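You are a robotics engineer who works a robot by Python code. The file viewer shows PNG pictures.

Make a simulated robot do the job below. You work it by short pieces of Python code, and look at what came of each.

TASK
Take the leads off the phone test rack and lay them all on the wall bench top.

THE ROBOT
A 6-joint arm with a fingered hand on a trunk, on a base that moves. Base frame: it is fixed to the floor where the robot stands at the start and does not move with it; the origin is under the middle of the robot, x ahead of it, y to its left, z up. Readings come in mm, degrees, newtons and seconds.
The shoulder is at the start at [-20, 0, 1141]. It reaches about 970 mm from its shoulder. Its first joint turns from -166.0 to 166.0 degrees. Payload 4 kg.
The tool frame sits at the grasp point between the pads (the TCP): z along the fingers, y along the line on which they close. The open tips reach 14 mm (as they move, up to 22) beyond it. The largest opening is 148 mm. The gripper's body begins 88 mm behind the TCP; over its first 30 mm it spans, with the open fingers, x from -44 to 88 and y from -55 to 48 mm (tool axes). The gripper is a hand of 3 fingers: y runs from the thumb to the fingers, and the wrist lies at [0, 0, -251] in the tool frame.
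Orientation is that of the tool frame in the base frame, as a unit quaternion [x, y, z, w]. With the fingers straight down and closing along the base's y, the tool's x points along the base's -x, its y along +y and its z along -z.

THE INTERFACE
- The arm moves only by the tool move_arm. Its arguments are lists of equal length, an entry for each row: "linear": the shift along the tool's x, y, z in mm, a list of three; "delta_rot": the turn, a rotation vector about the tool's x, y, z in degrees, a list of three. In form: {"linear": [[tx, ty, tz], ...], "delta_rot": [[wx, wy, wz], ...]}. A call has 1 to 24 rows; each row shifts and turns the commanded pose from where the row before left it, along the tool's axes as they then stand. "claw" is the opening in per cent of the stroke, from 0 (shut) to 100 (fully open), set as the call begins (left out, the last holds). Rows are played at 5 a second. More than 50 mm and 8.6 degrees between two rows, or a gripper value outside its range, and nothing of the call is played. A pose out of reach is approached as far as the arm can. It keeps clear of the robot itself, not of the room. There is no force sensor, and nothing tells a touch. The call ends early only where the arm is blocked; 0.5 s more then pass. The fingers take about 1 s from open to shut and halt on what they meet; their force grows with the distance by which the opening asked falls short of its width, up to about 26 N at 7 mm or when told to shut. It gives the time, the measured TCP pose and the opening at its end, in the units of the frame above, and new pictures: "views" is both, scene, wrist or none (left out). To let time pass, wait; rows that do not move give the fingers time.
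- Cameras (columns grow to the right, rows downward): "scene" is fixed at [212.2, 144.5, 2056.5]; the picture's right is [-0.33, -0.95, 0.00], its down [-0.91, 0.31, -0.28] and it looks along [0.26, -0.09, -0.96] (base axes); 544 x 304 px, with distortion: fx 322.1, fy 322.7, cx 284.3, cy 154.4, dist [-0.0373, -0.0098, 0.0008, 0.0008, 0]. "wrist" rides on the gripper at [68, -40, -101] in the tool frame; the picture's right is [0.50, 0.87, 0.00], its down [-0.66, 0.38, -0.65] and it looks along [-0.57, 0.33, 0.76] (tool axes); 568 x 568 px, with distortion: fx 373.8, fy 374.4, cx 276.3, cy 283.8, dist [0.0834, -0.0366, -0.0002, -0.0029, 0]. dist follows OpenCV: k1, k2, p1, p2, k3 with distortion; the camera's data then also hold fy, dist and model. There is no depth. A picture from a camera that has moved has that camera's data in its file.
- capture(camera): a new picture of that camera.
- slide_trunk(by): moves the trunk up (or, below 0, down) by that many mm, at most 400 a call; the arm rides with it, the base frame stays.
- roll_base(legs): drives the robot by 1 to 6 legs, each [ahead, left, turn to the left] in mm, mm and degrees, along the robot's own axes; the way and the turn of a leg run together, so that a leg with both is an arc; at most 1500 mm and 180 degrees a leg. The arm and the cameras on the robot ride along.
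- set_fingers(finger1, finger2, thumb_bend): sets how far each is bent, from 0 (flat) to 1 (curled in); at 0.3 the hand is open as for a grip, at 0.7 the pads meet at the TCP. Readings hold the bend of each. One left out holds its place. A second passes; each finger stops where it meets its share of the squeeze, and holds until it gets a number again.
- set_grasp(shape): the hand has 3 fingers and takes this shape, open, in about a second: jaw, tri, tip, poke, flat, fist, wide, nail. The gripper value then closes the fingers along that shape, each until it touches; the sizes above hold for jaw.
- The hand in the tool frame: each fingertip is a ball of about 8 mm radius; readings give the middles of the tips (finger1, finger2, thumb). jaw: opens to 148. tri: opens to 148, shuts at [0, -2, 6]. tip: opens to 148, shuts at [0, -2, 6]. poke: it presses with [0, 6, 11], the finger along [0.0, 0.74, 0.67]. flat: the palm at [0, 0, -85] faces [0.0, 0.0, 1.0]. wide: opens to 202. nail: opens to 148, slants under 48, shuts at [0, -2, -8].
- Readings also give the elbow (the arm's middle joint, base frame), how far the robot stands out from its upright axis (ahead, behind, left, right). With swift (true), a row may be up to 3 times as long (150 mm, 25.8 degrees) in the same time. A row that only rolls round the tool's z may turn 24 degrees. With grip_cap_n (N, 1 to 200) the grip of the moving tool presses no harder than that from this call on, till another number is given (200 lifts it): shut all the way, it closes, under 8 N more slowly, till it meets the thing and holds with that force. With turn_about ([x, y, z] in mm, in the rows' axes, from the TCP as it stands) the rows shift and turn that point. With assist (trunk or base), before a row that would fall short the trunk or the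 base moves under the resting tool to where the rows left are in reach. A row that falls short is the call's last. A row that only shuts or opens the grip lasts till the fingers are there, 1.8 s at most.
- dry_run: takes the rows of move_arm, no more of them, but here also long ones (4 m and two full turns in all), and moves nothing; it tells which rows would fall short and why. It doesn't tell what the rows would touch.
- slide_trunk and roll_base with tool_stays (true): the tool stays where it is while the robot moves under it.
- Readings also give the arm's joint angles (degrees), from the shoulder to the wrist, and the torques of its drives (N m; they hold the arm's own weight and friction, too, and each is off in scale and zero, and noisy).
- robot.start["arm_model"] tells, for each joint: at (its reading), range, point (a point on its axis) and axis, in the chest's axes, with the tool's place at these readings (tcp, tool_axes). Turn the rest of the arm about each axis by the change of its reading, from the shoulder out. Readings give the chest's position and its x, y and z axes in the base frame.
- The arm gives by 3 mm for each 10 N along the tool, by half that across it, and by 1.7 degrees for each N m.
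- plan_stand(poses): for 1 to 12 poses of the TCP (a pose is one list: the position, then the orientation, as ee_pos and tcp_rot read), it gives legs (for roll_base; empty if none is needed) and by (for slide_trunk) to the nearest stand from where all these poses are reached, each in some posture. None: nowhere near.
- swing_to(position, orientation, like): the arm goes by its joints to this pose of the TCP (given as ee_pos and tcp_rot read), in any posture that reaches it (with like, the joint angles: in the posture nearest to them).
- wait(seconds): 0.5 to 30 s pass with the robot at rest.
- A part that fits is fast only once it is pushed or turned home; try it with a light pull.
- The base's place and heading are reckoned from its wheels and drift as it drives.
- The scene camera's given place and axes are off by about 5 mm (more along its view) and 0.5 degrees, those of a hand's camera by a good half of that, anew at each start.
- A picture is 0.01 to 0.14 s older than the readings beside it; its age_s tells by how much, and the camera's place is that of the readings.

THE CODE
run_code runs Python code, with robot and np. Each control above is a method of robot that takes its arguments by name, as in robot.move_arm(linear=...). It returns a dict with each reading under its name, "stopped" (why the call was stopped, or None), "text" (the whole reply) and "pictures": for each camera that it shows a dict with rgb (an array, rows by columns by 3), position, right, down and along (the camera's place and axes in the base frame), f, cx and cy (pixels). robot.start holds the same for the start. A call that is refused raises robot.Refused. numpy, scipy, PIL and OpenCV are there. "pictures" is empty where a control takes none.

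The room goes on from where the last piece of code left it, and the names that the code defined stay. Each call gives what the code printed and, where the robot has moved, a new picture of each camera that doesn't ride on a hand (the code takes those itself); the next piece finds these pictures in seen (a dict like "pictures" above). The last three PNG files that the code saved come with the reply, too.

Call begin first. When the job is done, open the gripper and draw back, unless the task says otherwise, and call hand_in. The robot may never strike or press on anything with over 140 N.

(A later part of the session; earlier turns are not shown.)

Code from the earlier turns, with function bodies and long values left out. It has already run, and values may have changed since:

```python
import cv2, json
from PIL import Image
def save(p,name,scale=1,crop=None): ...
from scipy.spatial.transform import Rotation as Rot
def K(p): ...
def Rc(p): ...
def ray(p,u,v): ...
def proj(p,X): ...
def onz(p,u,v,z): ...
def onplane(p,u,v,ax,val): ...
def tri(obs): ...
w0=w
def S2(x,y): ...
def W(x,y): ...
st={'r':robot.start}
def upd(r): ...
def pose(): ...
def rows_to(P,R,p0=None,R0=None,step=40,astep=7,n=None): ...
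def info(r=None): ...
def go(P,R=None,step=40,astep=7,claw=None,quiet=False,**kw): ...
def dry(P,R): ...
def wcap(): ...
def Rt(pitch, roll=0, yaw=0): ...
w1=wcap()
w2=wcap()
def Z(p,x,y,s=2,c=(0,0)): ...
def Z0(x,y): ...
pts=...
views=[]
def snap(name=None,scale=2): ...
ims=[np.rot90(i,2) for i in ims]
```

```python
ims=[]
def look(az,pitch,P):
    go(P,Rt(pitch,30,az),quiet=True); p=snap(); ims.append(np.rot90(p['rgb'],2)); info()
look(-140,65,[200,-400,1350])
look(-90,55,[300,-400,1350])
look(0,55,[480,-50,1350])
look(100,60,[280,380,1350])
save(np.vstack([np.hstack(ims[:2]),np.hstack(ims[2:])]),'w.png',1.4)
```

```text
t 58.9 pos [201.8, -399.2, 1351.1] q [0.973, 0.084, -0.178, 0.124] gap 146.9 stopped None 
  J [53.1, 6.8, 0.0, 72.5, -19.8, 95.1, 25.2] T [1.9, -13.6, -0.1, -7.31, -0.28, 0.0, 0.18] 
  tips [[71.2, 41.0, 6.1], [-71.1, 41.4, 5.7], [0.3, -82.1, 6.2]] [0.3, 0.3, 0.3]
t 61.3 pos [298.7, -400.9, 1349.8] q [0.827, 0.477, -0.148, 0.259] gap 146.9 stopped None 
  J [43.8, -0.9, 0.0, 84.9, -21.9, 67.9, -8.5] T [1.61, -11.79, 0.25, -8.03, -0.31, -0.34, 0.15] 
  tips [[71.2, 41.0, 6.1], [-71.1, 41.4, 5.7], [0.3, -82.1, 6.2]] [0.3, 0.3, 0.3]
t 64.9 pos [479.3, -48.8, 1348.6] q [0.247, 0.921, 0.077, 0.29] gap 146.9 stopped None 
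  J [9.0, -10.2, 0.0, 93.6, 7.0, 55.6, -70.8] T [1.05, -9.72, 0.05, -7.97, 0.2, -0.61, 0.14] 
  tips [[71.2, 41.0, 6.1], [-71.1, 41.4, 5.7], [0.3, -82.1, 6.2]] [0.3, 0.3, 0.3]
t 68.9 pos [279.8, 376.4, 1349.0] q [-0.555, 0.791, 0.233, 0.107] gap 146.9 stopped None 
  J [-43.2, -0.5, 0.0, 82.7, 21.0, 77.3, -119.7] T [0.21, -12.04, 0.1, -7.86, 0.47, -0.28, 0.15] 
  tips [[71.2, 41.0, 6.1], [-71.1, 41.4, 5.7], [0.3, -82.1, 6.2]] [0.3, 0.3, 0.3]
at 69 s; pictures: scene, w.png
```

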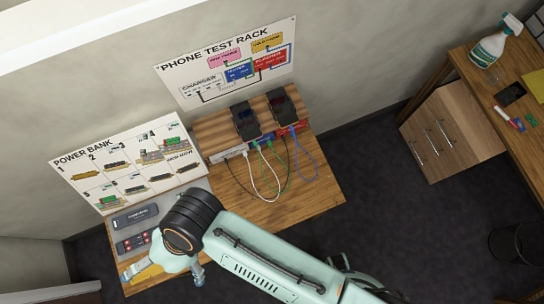

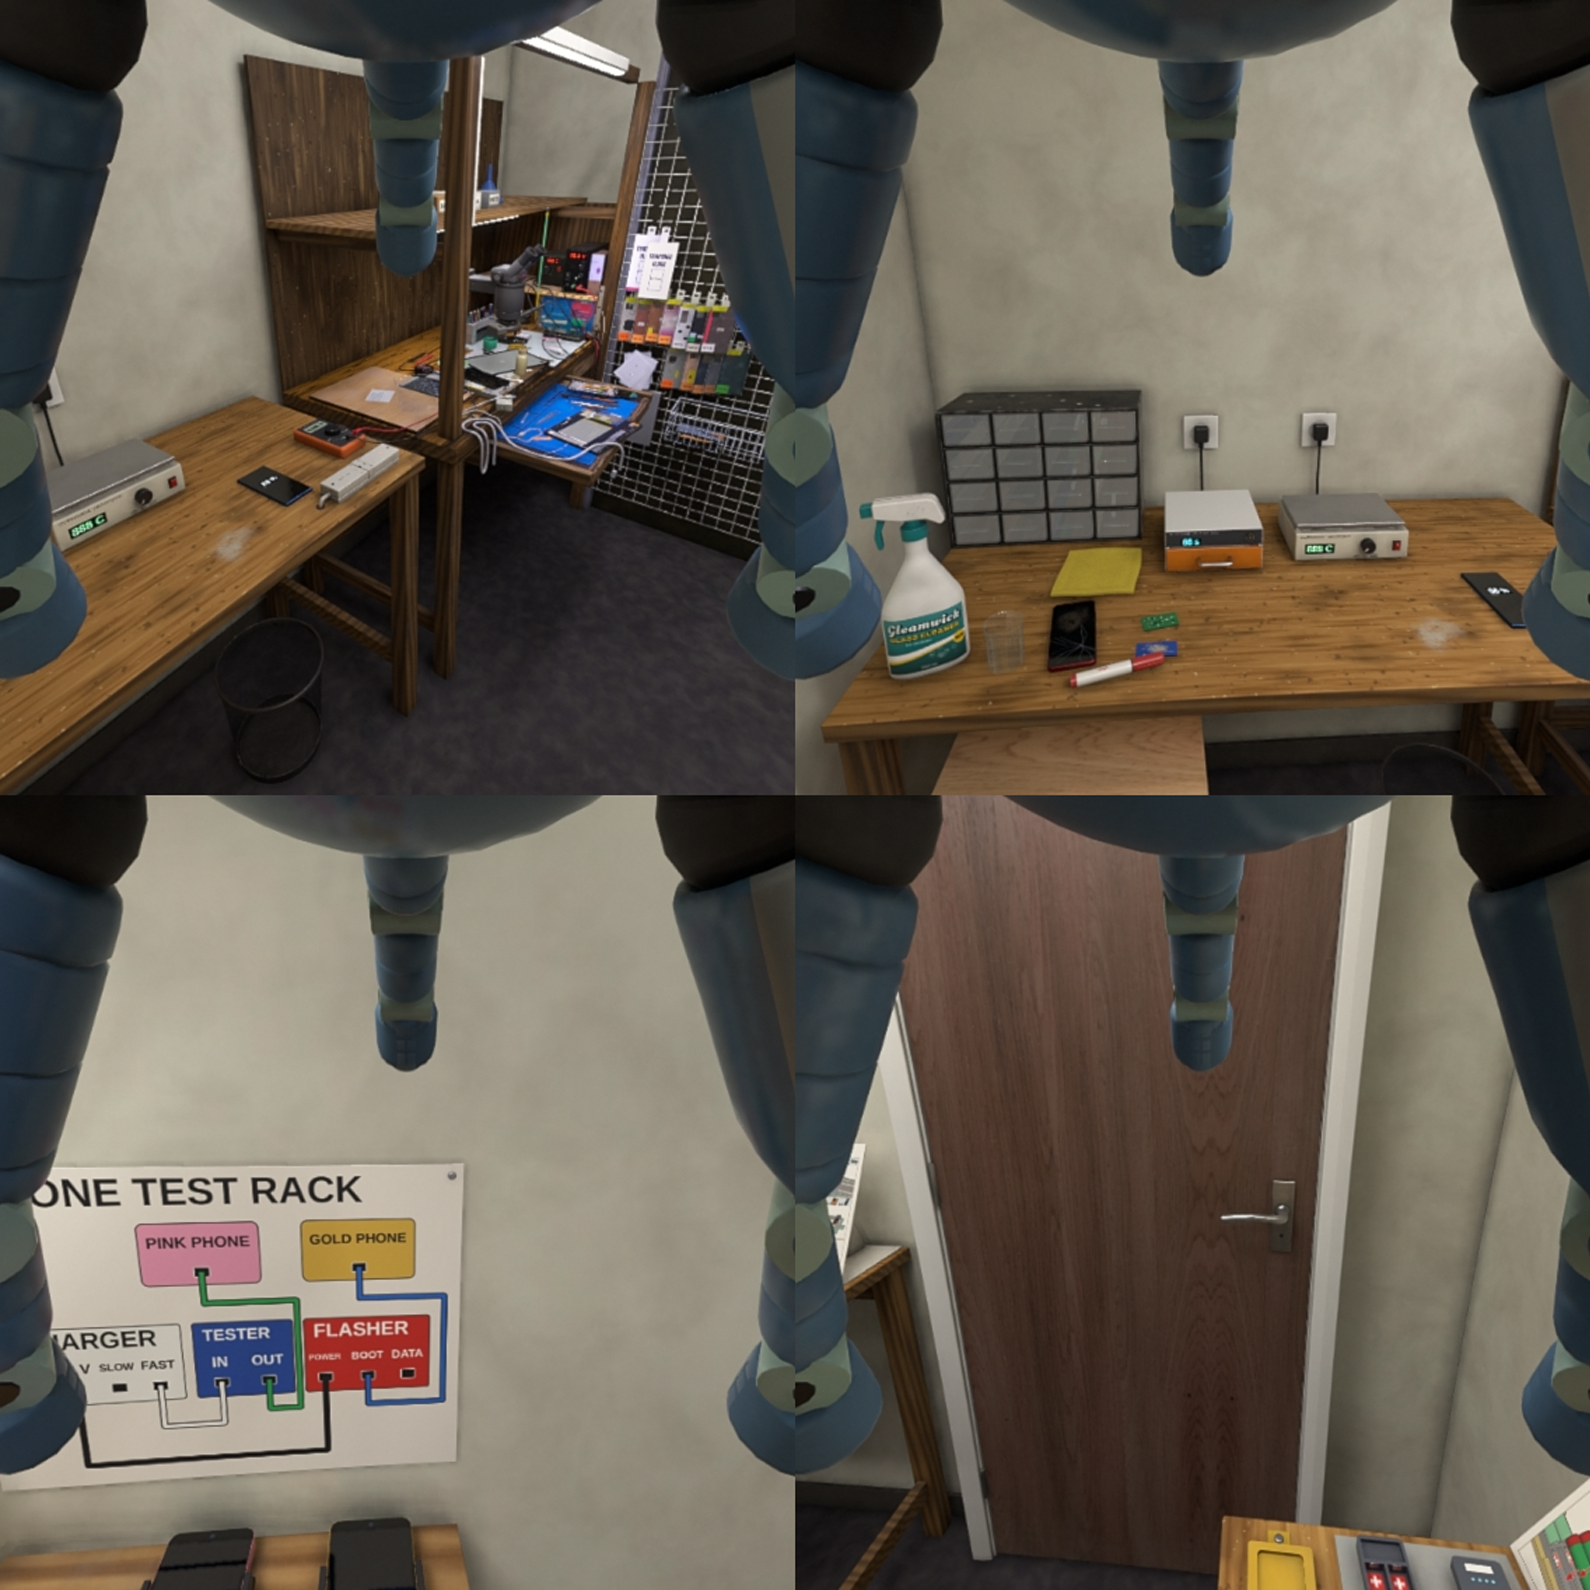

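```python
go([430,100,1250],Rt(80,0),quiet=True)
go([430,80,1200],Rt(70,150),astep=8)
r=upd(robot.roll_base(legs=[[-110,60,0]])); print(r['text'])
AM=robot.start['arm_model']
from scipy.optimize import least_squares
def fk(q,r=None):
    r=r or st['r']
    T=np.eye(4)
    for i in range(7):
        if i==2: continue
        a=np.array(AM['axis'][i]);p=np.array(AM['point'][i]);Ri=Rot.from_rotvec(a/np.linalg.norm(a)*(q[i]-AM['at'][i]),degrees=True).as_matrix()
        M=np.eye(4);M[:3,:3]=Ri;M[:3,3]=p-Ri@p;T=T@M
    C=np.array(r['chest axes']).T;c=np.array(r['chest position'])
    return C@(T[:3,:3]@np.array(AM['tcp'])+T[:3,3])+c, Rot.from_matrix(C@T[:3,:3]@np.array(AM['tool_axes']).T)
def ik(P,R,q0):
    def f(q):
        p,Rr=fk(q);return np.r_[p-P,5*(R.inv()*Rr).as_rotvec(degrees=True),q[2]]
    s=least_squares(f,q0);return s.x,s.cost
print(fk(r['joint angles'])[0])
for P,pt in [([600,-36,890],20),([590,240,890],20),([600,-30,955],15),([450,0,870],30),([400,0,870],45),([400,250,870],45),([480,60,1050],25)]:
    print(P,pt,*ik(np.array(P),Rt(pt,150,4),[0,30,0,100,0,-40,60]))
```

```text
t 75.7 pos [431.8, 78.6, 1199.8] q [0.951, 0.257, 0.168, 0.046] gap 146.9 stopped None 
  J [-13.8, -6.9, 0.0, 110.2, -8.0, 51.0, 77.2] T [0.77, -9.45, 0.05, -8.11, 0.09, -0.35, 0.1] 
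  tips [[71.2, 41.0, 6.1], [-71.1, 41.4, 5.7], [0.3, -82.1, 6.2]] [0.3, 0.3, 0.3]
time: 77.3
ee_pos: [320.0, 140.8, 1199.7]
tcp_rot: [0.951, 0.257, 0.167, 0.046]
finger_gap: 146.9
shape: tip
bend: [0.3, 0.3, 0.3]
fingertips: [[71.2, 41.0, 6.1], [-71.1, 41.4, 5.7], [0.3, -82.1, 6.2]]
joint angles: [-13.7, -7.0, 0.0, 110.1, -7.9, 51.1, 76.9]
joint torques: [0.52, -10.16, -0.07, -8.17, -0.07, -0.28, 0.19]
elbow: [-91.9, 59.0, 1512.7]
trunk travel left (down, up): [-289.0, 28.0]
robot x, y, heading: [-111.5, 60.9, -0.0]
stands out: [519.0, 267.0, 372.0, 260.0]
chest position: [-160.6, 61.9, 1143.5]
chest axes: [[0.9934, -0.0014, -0.1147], [0.0014, 1.0, -0.0004], [0.1147, 0.0002, 0.9934]]
[ 319.6  141.2 1199.9]
[600, -36, 890] 20 [ 12.5  55.3   0.   96.9 -21.  -50.2  69.4] 5.963562830477751e-26
[590, 240, 890] 20 [-17.9  55.7  -0.   96.2  18.  -49.5  50.9] 1.843548650991074e-25
[600, -30, 955] 15 [ 12.2  48.9  -0.  101.4 -20.2 -53.2  69.5] 6.383558679239527e-26
[450, 0, 870] 30 [ 11.4  45.9  -0.  125.2 -16.6 -58.   62.3] 1.8194034379184118e-19
[400, 0, 870] 45 [ 11.5  36.9  -0.  130.1 -19.  -39.1  64.8] 2.099069651960305e-25
[400, 250, 870] 45 [-25.9  38.9  -0.  124.   30.2 -36.2  48.6] 6.359626794532805e-26
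[480, 60, 1050] 25 [  2.6  20.9  -0.  128.   -9.5 -40.7  64.7] 1.516106109391228e-26
at 77 s; pictures: scene
```

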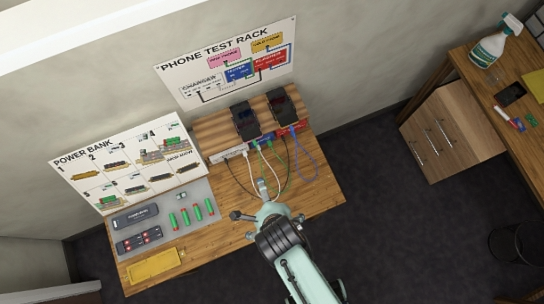

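```python
views_old=views; views=[]
snap()
R=Rt(25,150,4);P=np.array([450,60,1120.])
q,c=ik(P,R,[0,30,0,100,0,-40,60]);print(q)
r=upd(robot.swing_to(position=P.tolist(),orientation=R.as_quat().tolist(),like=q.tolist()));info()
snap()
go([500,-20,1020],Rt(30,150,4),claw=60);snap('a.png')
go([500,110,1020],Rt(30,150,4));snap('b.png')
go([500,220,1010],Rt(30,150,4));snap('c.png')
```

```text
[  2.9   8.1   0.  131.7 -12.3 -31.8  67.8]
t 79.9 pos [449.5, 59.8, 1119.3] q [0.807, 0.247, 0.523, 0.119] gap 146.9 stopped None 
  J [2.9, 8.0, 0.0, 132.0, -12.3, -32.0, 68.0] T [0.72, -13.02, -0.02, -6.05, 0.21, -1.01, 0.16] 
  tips [[71.2, 41.0, 6.1], [-71.1, 41.4, 5.7], [0.3, -82.1, 6.2]] [0.3, 0.3, 0.3]
t 81.9 pos [498.1, -20.3, 1020.8] q [0.828, 0.252, 0.488, 0.113] gap 89.4 stopped None 
  J [13.1, 26.0, 0.0, 120.5, -27.6, -35.4, 75.7] T [1.54, -18.02, -0.06, -5.28, 0.25, -1.01, 0.13] 
  tips [[43.0, 24.1, 6.1], [-42.9, 25.0, 6.3], [-0.3, -55.1, 6.3]] [0.48, 0.48, 0.44]
t 83.7 pos [500.8, 110.2, 1021.3] q [0.828, 0.252, 0.487, 0.113] gap 89.3 stopped None 
  J [-4.8, 25.1, 0.0, 122.1, 1.6, -33.9, 58.5] T [1.05, -18.11, 0.1, -5.43, 0.01, -1.0, 0.2] 
  tips [[44.6, 25.7, 6.3], [-45.2, 25.3, 6.0], [0.4, -52.1, 5.6]] [0.46, 0.46, 0.46]
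t 85.4 pos [500.6, 218.5, 1008.3] q [0.828, 0.251, 0.488, 0.113] gap 89.3 stopped None 
  J [-19.1, 29.0, 0.0, 117.7, 24.9, -35.2, 44.9] T [0.56, -18.79, -0.14, -5.66, -0.1, -0.8, 0.2] 
  tips [[44.6, 25.7, 6.3], [-45.2, 25.3, 6.0], [0.4, -52.1, 5.6]] [0.46, 0.46, 0.46]
at 86 s; pictures: scene, a.png, b.png, c.png
```

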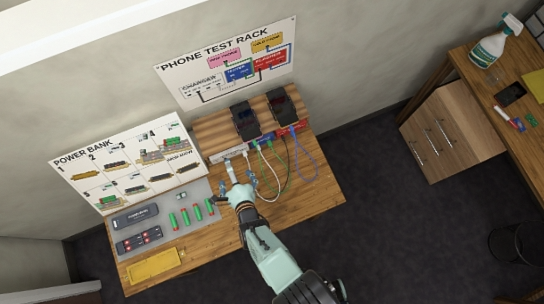

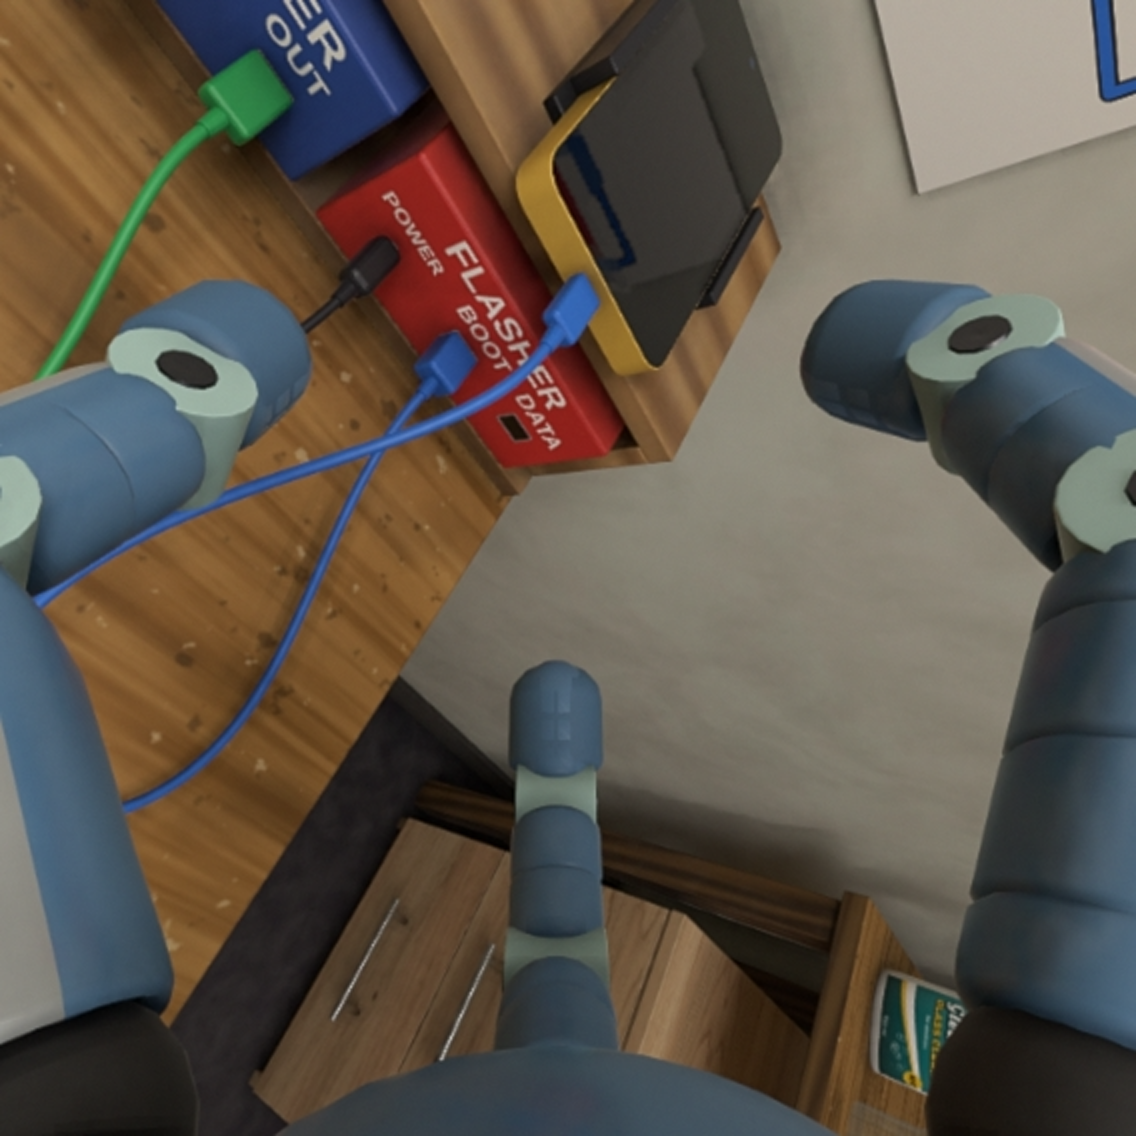

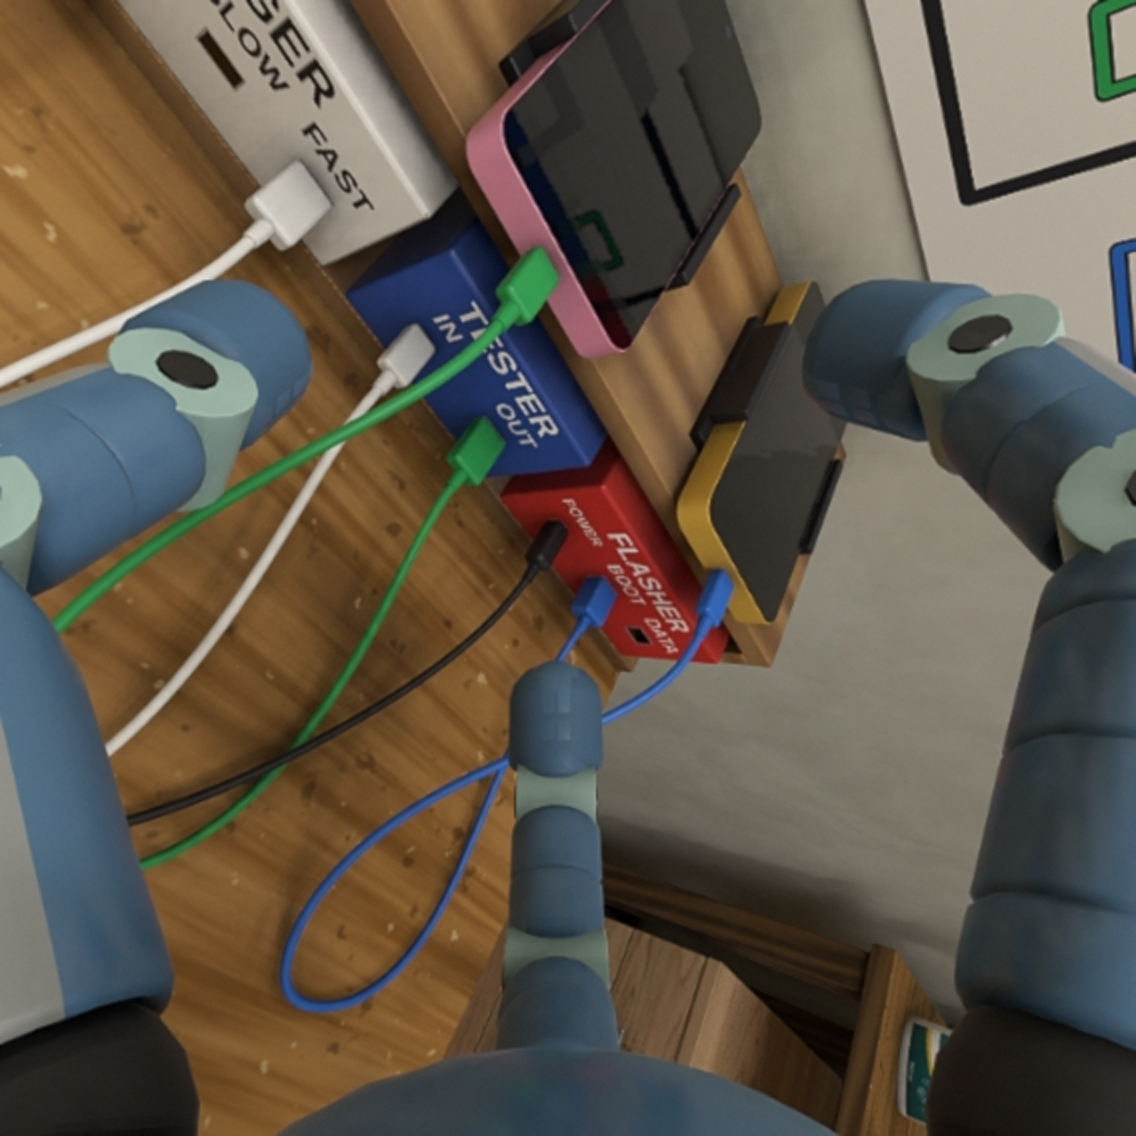

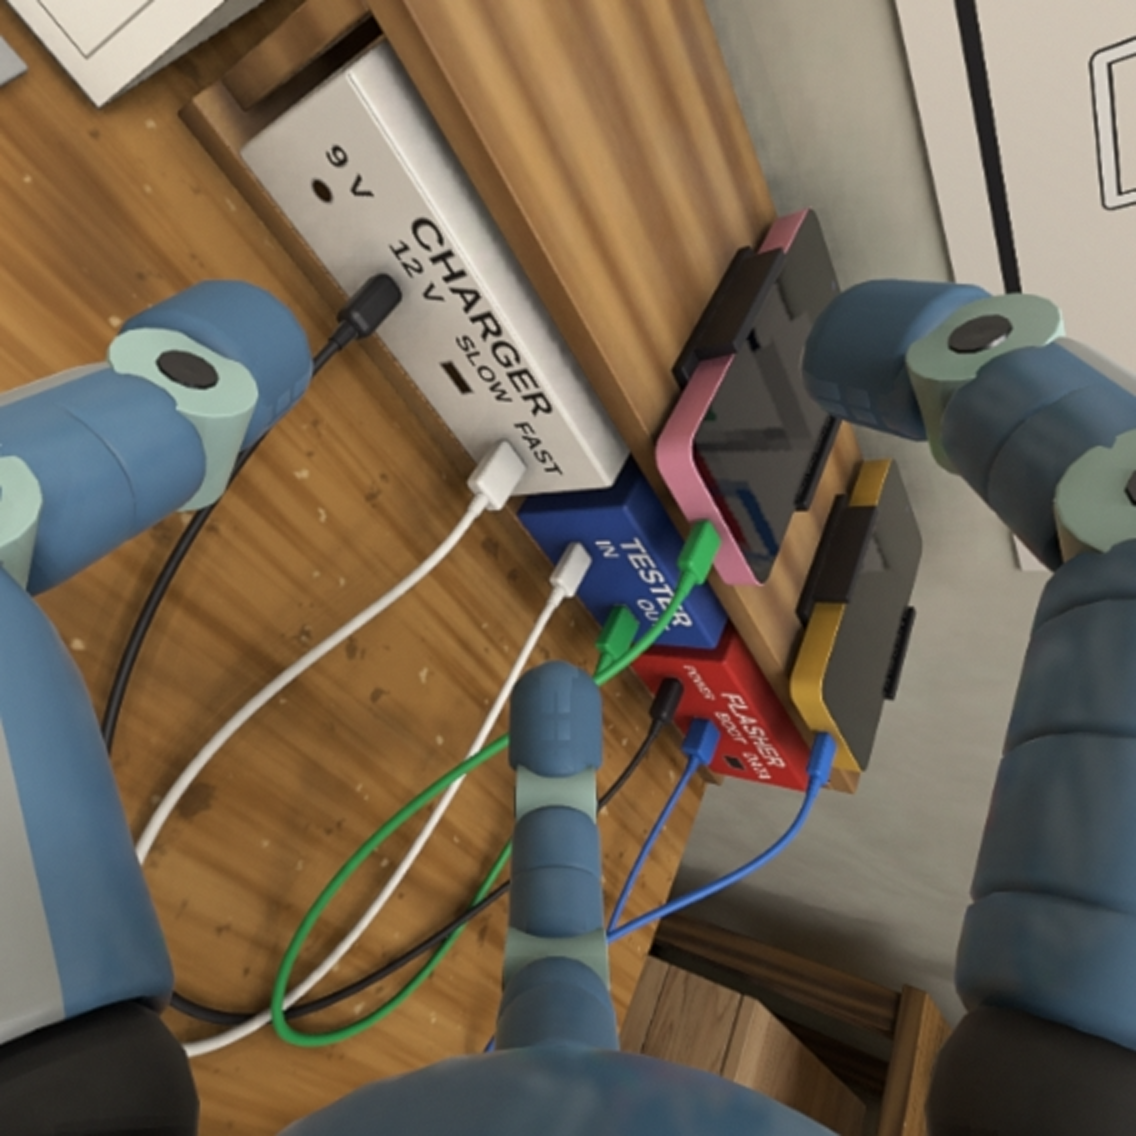

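```python
va,vb,vc=views[2:5]
w0['P'],w0['R']=np.array(robot.start['ee_pos']),Rot.from_quat(robot.start['tcp_rot'])
VS=[w0,w1,w2]+views_old[1:8]+views[:5]
grp=[0]*(3+7)+[1]*5
sift=cv2.SIFT_create(nfeatures=4000,contrastThreshold=0.02)
F=[]
for p in VS:
    g=cv2.resize(cv2.cvtColor(p['rgb'],cv2.COLOR_RGB2GRAY),None,fx=2,fy=2,interpolation=cv2.INTER_CUBIC)
    k,d=sift.detectAndCompute(g,None)
    uv=(np.array([x.pt for x in k])+.5)/2-.5
    n=cv2.undistortPoints(uv[:,None,:].astype(float),K(p),np.array(p['dist']))[:,0]
    n=np.c_[n,np.ones(len(n))];n/=np.linalg.norm(n,axis=1)[:,None]
    F.append((uv,d,n))
bf=cv2.BFMatcher();M=[]
def raydist(o1,d1,o2,d2):
    c=np.cross(d1,d2);s=np.linalg.norm(c,axis=1);b=o2-o1
    t1=(np.cross(b,d2)*c).sum(1)/s**2;t2=(np.cross(b,d1)*c).sum(1)/s**2
    return (c@b)/s,t1,t2,s
for i in range(len(VS)):
    for j in range(i+1,len(VS)):
        m=[(a.queryIdx,a.trainIdx) for a,b in bf.knnMatch(F[i][1],F[j][1],k=2) if a.distance<0.72*b.distance]
        if not m: continue
        m=np.array(m)
        m=m[np.linalg.norm(F[i][0][m[:,0]]-F[j][0][m[:,1]],axis=1)>8]
        n1=F[i][2][m[:,0]];n2=F[j][2][m[:,1]]
        e,t1,t2,s=raydist(VS[i]['position'],n1@Rc(VS[i]),VS[j]['position'],n2@Rc(VS[j]))
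        ok=(abs(e)<8)&(t1>150)&(t2>150)&(t1<1200)&(t2<1200)&(s>0.1)
        if ok.sum()>=6: M.append((i,j,n1[ok],n2[ok]))
print([(i,j,len(a)) for i,j,a,b in M])
def camfix(p,x,g=1,dv=np.zeros(6)):
    Rm=Rc(p).T; o=p['position']+Rm@x[:3]+dv[:3]; Rm=Rot.from_rotvec(dv[3:],degrees=True).as_matrix()@Rm@Rot.from_rotvec(x[3:6],degrees=True).as_matrix()
    if g==0:
        Rz=Rot.from_euler('z',x[8],degrees=True).as_matrix();o=Rz@o+np.r_[x[6:8],x[9]];Rm=Rz@Rm
    return o,Rm.T
def res(x):
    C=[camfix(p,x,g,x[10+6*k:16+6*k]) for k,(p,g) in enumerate(zip(VS,grp))]
    out=[]
    for i,j,n1,n2 in M:
        e,t1,t2,s=raydist(C[i][0],n1@C[i][1],C[j][0],n2@C[j][1])
        e=e/np.sqrt(t1**2+t2**2)*374/0.4
        out.append(np.sign(e)*np.sqrt(2*np.log1p(e**2/2))*0.6)
    out.append(x[:10]/np.array([3,3,3,.3,.3,.3,5,5,.5,1]))
    out.append((x[10:].reshape(-1,6)/np.array([.5,.5,.5,.1,.1,.1])).ravel())
    return np.concatenate(out)
sol=least_squares(res,np.zeros(10+6*len(VS)),max_nfev=60)
np.set_printoptions(precision=2)
print(sol.x[:10],sol.cost,len(sol.fun));print(sol.x[10:].reshape(-1,6))
print(np.sqrt(np.diag(np.linalg.inv(sol.jac.T@sol.jac)))[:10])
```

```text
[(0, 1, 234), (0, 2, 70), (0, 3, 82), (0, 4, 56), (0, 5, 115), (0, 6, 24), (0, 7, 117), (0, 8, 57), (0, 10, 74), (0, 11, 81), (0, 12, 13), (0, 13, 15), (1, 2, 63), (1, 3, 40), (1, 4, 31), (1, 5, 64), (1, 7, 88), (1, 8, 72), (1, 10, 58), (1, 11, 152), (1, 12, 48), (1, 13, 25), (1, 14, 7), (2, 3, 263), (2, 4, 106), (2, 5, 127), (2, 6, 48), (2, 7, 159), (2, 8, 26), (2, 10, 162), (2, 12, 43), (2, 13, 93), (2, 14, 39), (3, 4, 377), (3, 5, 219), (3, 6, 23), (3, 7, 198), (3, 8, 7), (3, 10, 71), (3, 11, 104), (3, 12, 7), (3, 13, 63), (3, 14, 35), (4, 5, 206), (4, 6, 29), (4, 7, 86), (4, 10, 23), (4, 11, 29), (4, 12, 68), (4,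 13, 18), (4, 14, 20), (5, 6, 194), (5, 7, 382), (5, 10, 70), (5, 11, 35), (5, 12, 16), (5, 13, 12), (5, 14, 13), (6, 7, 126), (6, 10, 25), (7, 8, 42), (7, 10, 110), (7, 11, 53), (7, 12, 26), (7, 13, 9), (7, 14, 13), (8, 9, 9), (8, 10, 28), (8, 11, 36), (8, 12, 18), (8, 13, 7), (10, 11, 82), (10, 12, 62), (10, 13, 79), (10, 14, 6), (11, 12, 90), (11, 13, 188), (11, 14, 13), (12, 13, 18), (12, 14, 10), (13, 14, 76)]
[ 0.62  0.07  2.91 -0.05  0.02 -0.14  1.08 -0.53 -0.09  1.23] 725.7890253585738 6183
[[-0.35 -0.29  0.15 -0.03  0.03  0.02]
 [ 0.47  0.15 -0.13  0.   -0.04 -0.02]
 [ 0.29 -0.34 -0.35 -0.05  0.01  0.03]
 [ 0.45 -0.17  0.28  0.   -0.01  0.06]
 [-0.27 -0.   -0.07  0.03  0.05 -0.  ]
 [-0.38  0.01 -0.2   0.01  0.1  -0.04]
 [ 0.34  0.02  0.56  0.1  -0.11  0.01]
 [-0.25  0.47 -0.24  0.02  0.03  0.02]
 [-0.33  0.15  0.32  0.03  0.1   0.01]
 [ 0.04 -0.   -0.02  0.01 -0.02  0.02]
 [ 0.09 -0.37 -0.62 -0.08  0.04 -0.05]
 [-0.05 -0.31 -0.11 -0.05 -0.   -0.  ]
 [ 0.32  0.19  0.62  0.05 -0.05  0.  ]
 [-0.04  0.74 -0.13  0.09 -0.03  0.04]
 [-0.34 -0.24 -0.06 -0.03  0.   -0.08]]
[0.36 0.63 0.72 0.05 0.06 0.07 0.81 0.99 0.06 0.53]
at 86 s; pictures: none, as the robot has not moved
```

```python
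XC=sol.x[:10].copy()
def fix(p,g=1,dv=np.zeros(6)):
    q=dict(p);o,Rm=camfix(p,XC,g,dv);q['position']=o;q['right'],q['down'],q['along']=Rm;return q
VF=[fix(p,g,sol.x[10+6*k:16+6*k]) for k,(p,g) in enumerate(zip(VS,grp))]
f1,f2,f4=VF[1],VF[2],VF[4];fa,fb,fc=VF[12:15]
obs={'blueP':[(f1,680,579),(f2,255,625),(fa,572,310),(fb,715,597),(fc,821,758)],
'greenP':[(f1,939,565),(f2,542,610),(fb,529,286),(fc,700,551),(f4,438,419)],
'blueF':[(f1,657,512),(f2,278,544),(fa,446,364),(fb,594,602),(fc,701,741)],
'blackF':[(f1,722,505),(f2,350,536),(fa,371,266),(fb,547,545),(fc,667,702),(f4,417,33)],
'greenT':[(f1,810,501),(f2,447,531),(fa,247,97),(fb,477,450),(f4,479,201)],
'whiteT':[(f1,882,497),(f2,525,529),(fb,406,356),(fc,571,570),(f4,519,312)],
'whiteC':[(f1,980,490),(f2,627,521),(fb,289,205),(fc,498,476)],
'blackC':[(f2,763,514),(fc,371,305),(f4,606,545)]}
PL={}
for n,o in obs.items():
    PL[n],e=tri([Z(*a) for a in o]);print(n,PL[n],e)
YAW=3.9
Rr=Rot.from_euler('z',YAW,degrees=True)
for n in PL: print(n,Rr.inv().apply(PL[n]))
print('spot',tri([Z(f1,859,97),Z(f2,368,69)]))
DIM={'blueP':(20,12,6.5),'greenP':(20,12,6.5),'whiteT':(20,12,6.5),'blueF':(18,16,8),'greenT':(18,16,8),'whiteC':(18,16,8),'blackF':(20,9,9),'blackC':(20,9,9)}
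import itertools
def crop_box(p,n,half=28,sc=6,C=None):
    C=PL[n] if C is None else C
    c=proj(p,C)[0];x0,y0=int(c[0]-half),int(c[1]-half)
    Mx=np.array([[sc,0,-(x0-.5)*sc-.5],[0,sc,-(y0-.5)*sc-.5]],float)
    im=cv2.warpAffine(p['rgb'],Mx,(2*half*sc,2*half*sc),flags=cv2.INTER_CUBIC)
    cs=list(itertools.product([-.5,.5],repeat=3));X=Rr.apply(np.array(cs)*DIM[n])+C
    uv=proj(p,X)@Mx[:,:2].T+Mx[:,2]
    for i in range(8):
        for j in range(i):
            if abs(np.array(cs[i])-cs[j]).sum()==1: cv2.line(im,tuple(np.round(uv[i]).astype(int).tolist()),tuple(np.round(uv[j]).astype(int).tolist()),(255,255,0),1,cv2.LINE_AA)
    return im
L=[(fa,'blueP'),(f1,'blueP'),(fb,'greenP'),(f4,'greenP'),(fa,'blueF'),(f1,'blueF'),(fa,'blackF'),(f4,'blackF'),(fa,'greenT'),(f4,'greenT'),(fb,'whiteT'),(f4,'whiteT'),(fb,'whiteC'),(fc,'whiteC'),(fc,'blackC'),(f4,'blackC')]
t=[crop_box(*a) for a in L]
save(np.vstack([np.hstack(t[i:i+4]) for i in range(0,16,4)]),'a.png')
```

```text
blueP [613.78 -30.22 953.32] [0.37 0.08 0.28 0.16 0.26]
greenP [603.03 114.04 953.43] [0.25 0.34 0.36 0.36 0.37]
blueF [615.01 -37.06 886.85] [0.38 0.71 0.02 0.1  0.37]
blackF [609.52   4.55 887.13] [0.37 0.85 0.43 0.39 0.39 0.7 ]
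greenT [605.87  59.32 886.91] [0.69 0.71 0.22 0.56 0.43]
whiteT [603.35 104.02 886.53] [0.45 0.8  0.22 0.26 0.34]
whiteC [596.84 161.2  888.15] [0.55 0.65 0.2  0.4 ]
blackC [592.94 235.89 885.75] [0.28 0.62 0.78]
blueP [610.3  -71.89 953.32]
greenP [609.39  72.76 953.43]
blueF [611.06 -78.8  886.85]
blackF [608.42 -36.92 887.13]
greenT [608.5   17.97 886.91]
whiteT [609.03  62.74 886.53]
whiteC [606.42 120.23 888.15]
blackC [607.61 195.01 885.75]
spot (array([394.97,  43.4 , 850.62]), array([0.09, 0.09]))
at 86 s; pictures: a.png
```

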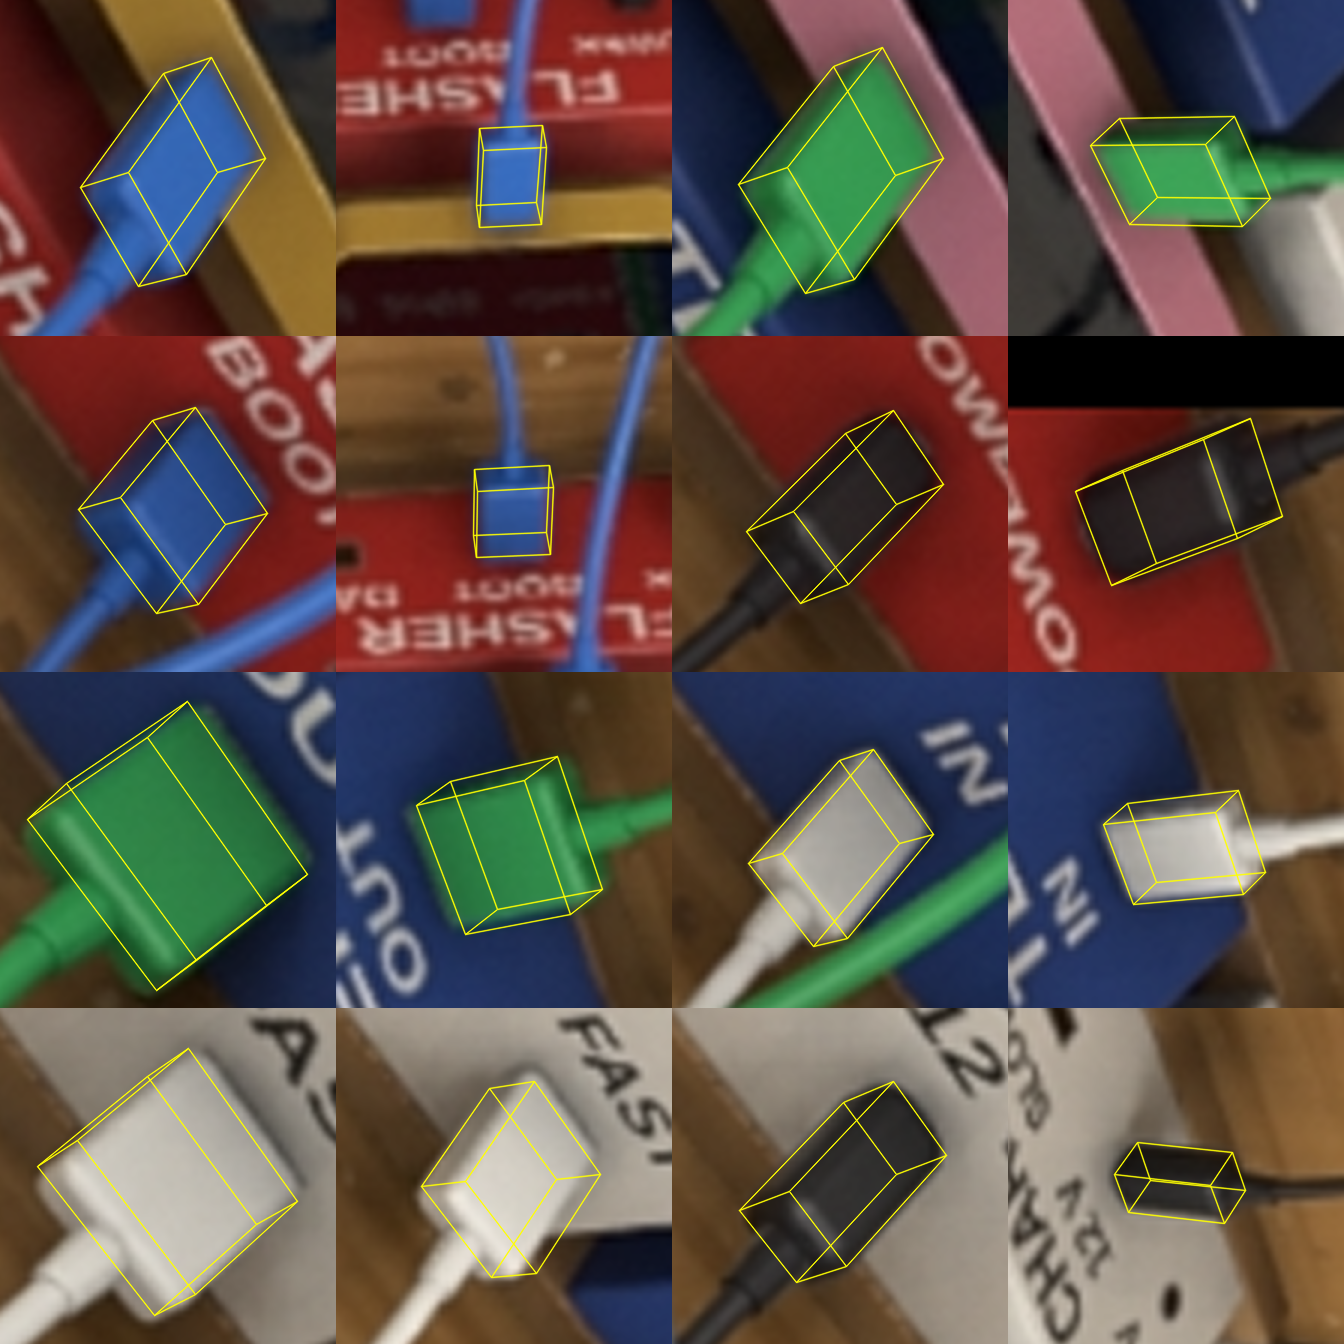

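```python
AX=Rr.apply([1,0,0]);LAT=Rr.apply([0,1,0]);UP=np.array([0,0,1.])
def fsnap(name=None,scale=2):
    p=fix(snap())
    if name: save(p,name,scale)
    return p
def fine(P,R,tol=0.7,n=4):
    for i in range(n):
        upd(robot.wait(seconds=0.5))
        p,Rm=pose();e=np.linalg.norm(p-P);a=np.degrees((Rm.inv()*R).magnitude())
        if e<tol and a<0.6: break
        go(P,R,quiet=True)
    p,Rm=pose();print('err',p-P,np.degrees((Rm.inv()*R).magnitude()).round(2))
def gpose(n,pitch,back=3.5,dz=-1,yaw=0):
    R=Rt(pitch,150,YAW+yaw)
    return PL[n]-back*AX+dz*UP-R.apply([0,0,6]),R
def overlay(p,names,name,scale=2,crop=None):
    im=cv2.resize(p['rgb'],None,fx=scale,fy=scale,interpolation=cv2.INTER_CUBIC)
    cs=list(itertools.product([-.5,.5],repeat=3))
    for n in names:
        uv=(proj(p,Rr.apply(np.array(cs)*DIM[n])+PL[n])+.5)*scale-.5
        for i in range(8):
            for j in range(i):
                if abs(np.array(cs[i])-cs[j]).sum()==1: cv2.line(im,tuple(np.round(uv[i]).astype(int).tolist()),tuple(np.round(uv[j]).astype(int).tolist()),(255,255,0),1,cv2.LINE_AA)
    if crop: im=im[int(crop[1]*scale):int(crop[3]*scale),int(crop[0]*scale):int(crop[2]*scale)]
    Image.fromarray(im).save(name)
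def tipsrack(n):
    p,R=pose();return Rr.inv().apply(R.apply(st['r']['fingertips'])+p-PL[n])
P,R=gpose('blueP',12)
go(P-50*AX+70*UP,R,claw=30)
go(P-18*AX+45*UP,R,step=20,quiet=True)
go(P-15*AX,R,step=10,quiet=True);fine(P-15*AX,R)
p=fsnap();overlay(p,['blueP','blueF','blackF'],'a.png');print(tipsrack('blueP'));info()
```

```text
t 87.8 pos [556.3, -32.7, 1023.6] q [0.745, 0.229, 0.61, 0.145] gap 43.4 stopped None 
  J [13.8, 37.8, 0.0, 113.3, -21.1, -56.9, 69.2] T [1.18, -20.53, -0.2, -4.81, 0.27, -1.14, 0.15] 
  tips [[26.2, 15.0, 6.1], [-26.1, 15.7, 5.7], [0.2, -29.6, 6.0]] [0.58, 0.58, 0.58]
err [-0.87 -0.13  0.43] 0.41
[[-13.1    0.09  28.93]
 [-22.45 -26.58 -15.08]
 [-22.26  25.81 -14.89]]
t 94.6 pos [588.7, -31.9, 953.9] q [0.741, 0.226, 0.616, 0.141] gap 43.7 stopped None 
  J [12.7, 49.9, 0.0, 103.5, -19.5, -59.7, 68.3] T [1.25, -22.6, -0.07, -4.82, 0.2, -1.04, 0.19] 
  tips [[26.2, 15.0, 6.1], [-26.1, 15.7, 5.7], [0.2, -29.6, 6.0]] [0.58, 0.58, 0.58]
at 95 s; pictures: scene, a.png
```

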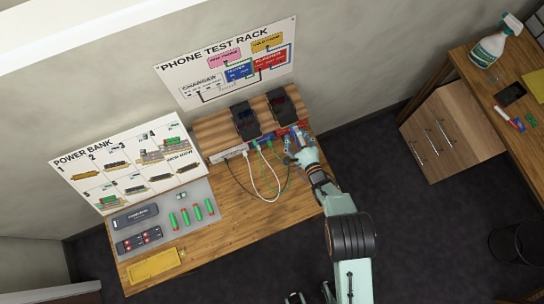

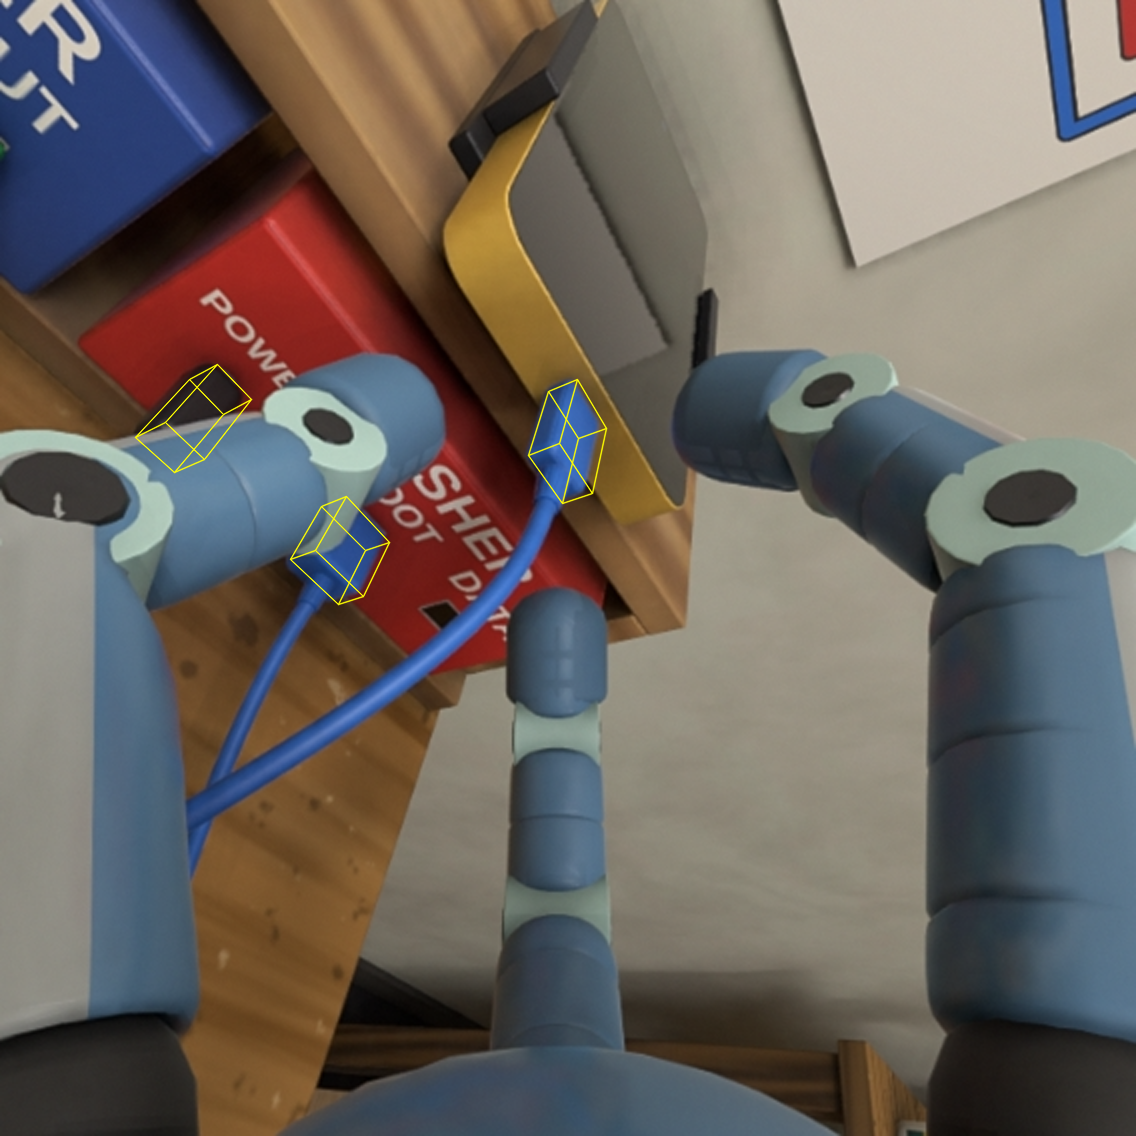

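```python
def claw(c,n=1,**kw):
    return upd(robot.move_arm(linear=[[0,0,0]]*n,delta_rot=[[0,0,0]]*n,claw=c,**kw))
def ov2(p,names,name,scale=4,crop=(150,130,410,390)):
    q=dict(p);im=cv2.resize(p['rgb'],None,fx=scale,fy=scale,interpolation=cv2.INTER_CUBIC)
    cs=list(itertools.product([-.5,.5],repeat=3))
    for n in names:
        uv=(proj(p,Rr.apply(np.array(cs)*DIM[n])+PL[n])+.5)*scale-.5
        for i in range(8):
            for j in range(i):
                if abs(np.array(cs[i])-cs[j]).sum()==1: cv2.line(im,tuple(np.round(uv[i]).astype(int).tolist()),tuple(np.round(uv[j]).astype(int).tolist()),(255,255,0),1,cv2.LINE_AA)
    for t in st['r']['fingertips']:
        X=p['R'].apply(t)+p['P'];uv=(proj(p,X)[0]+.5)*scale-.5
        cv2.circle(im,tuple(np.round(uv).astype(int).tolist()),int(8/np.linalg.norm(X-p['position'])*374*scale),(255,0,255),1,cv2.LINE_AA)
    im=im[crop[1]*scale:crop[3]*scale,crop[0]*scale:crop[2]*scale]
    if name: Image.fromarray(im).save(name)
    return im
claw(22,3)
go(P,R,step=5,quiet=True);fine(P,R)
p=fsnap();ov2(p,['blueP'],'a.png');print(tipsrack('blueP'))
claw(14,3);claw(0,5)
p=fsnap();ov2(p,['blueP'],'b.png');print(tipsrack('blueP'));info()
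```

```text
err [-0.73 -0.65 -0.97] 0.31
[[  0.98  -0.84  21.27]
 [ -6.35 -21.23 -13.07]
 [ -6.61  20.53 -13.8 ]]
[[-1.29 -0.87  9.27]
 [-5.95 -7.59 -3.26]
 [-5.43  7.05 -5.05]]
t 105.1 pos [605.0, -31.9, 953.2] q [0.742, 0.227, 0.614, 0.142] gap 8.2 stopped None 
  J [12.3, 51.0, 0.0, 100.3, -19.5, -57.4, 68.7] T [0.76, -23.11, 0.05, -4.03, -0.06, -1.04, 0.25] 
  tips [[9.4, 5.2, 5.5], [-5.4, 4.4, 3.5], [0.5, -9.1, 4.4]] [0.69, 0.71, 0.68]
at 105 s; pictures: scene, a.png, b.png
```

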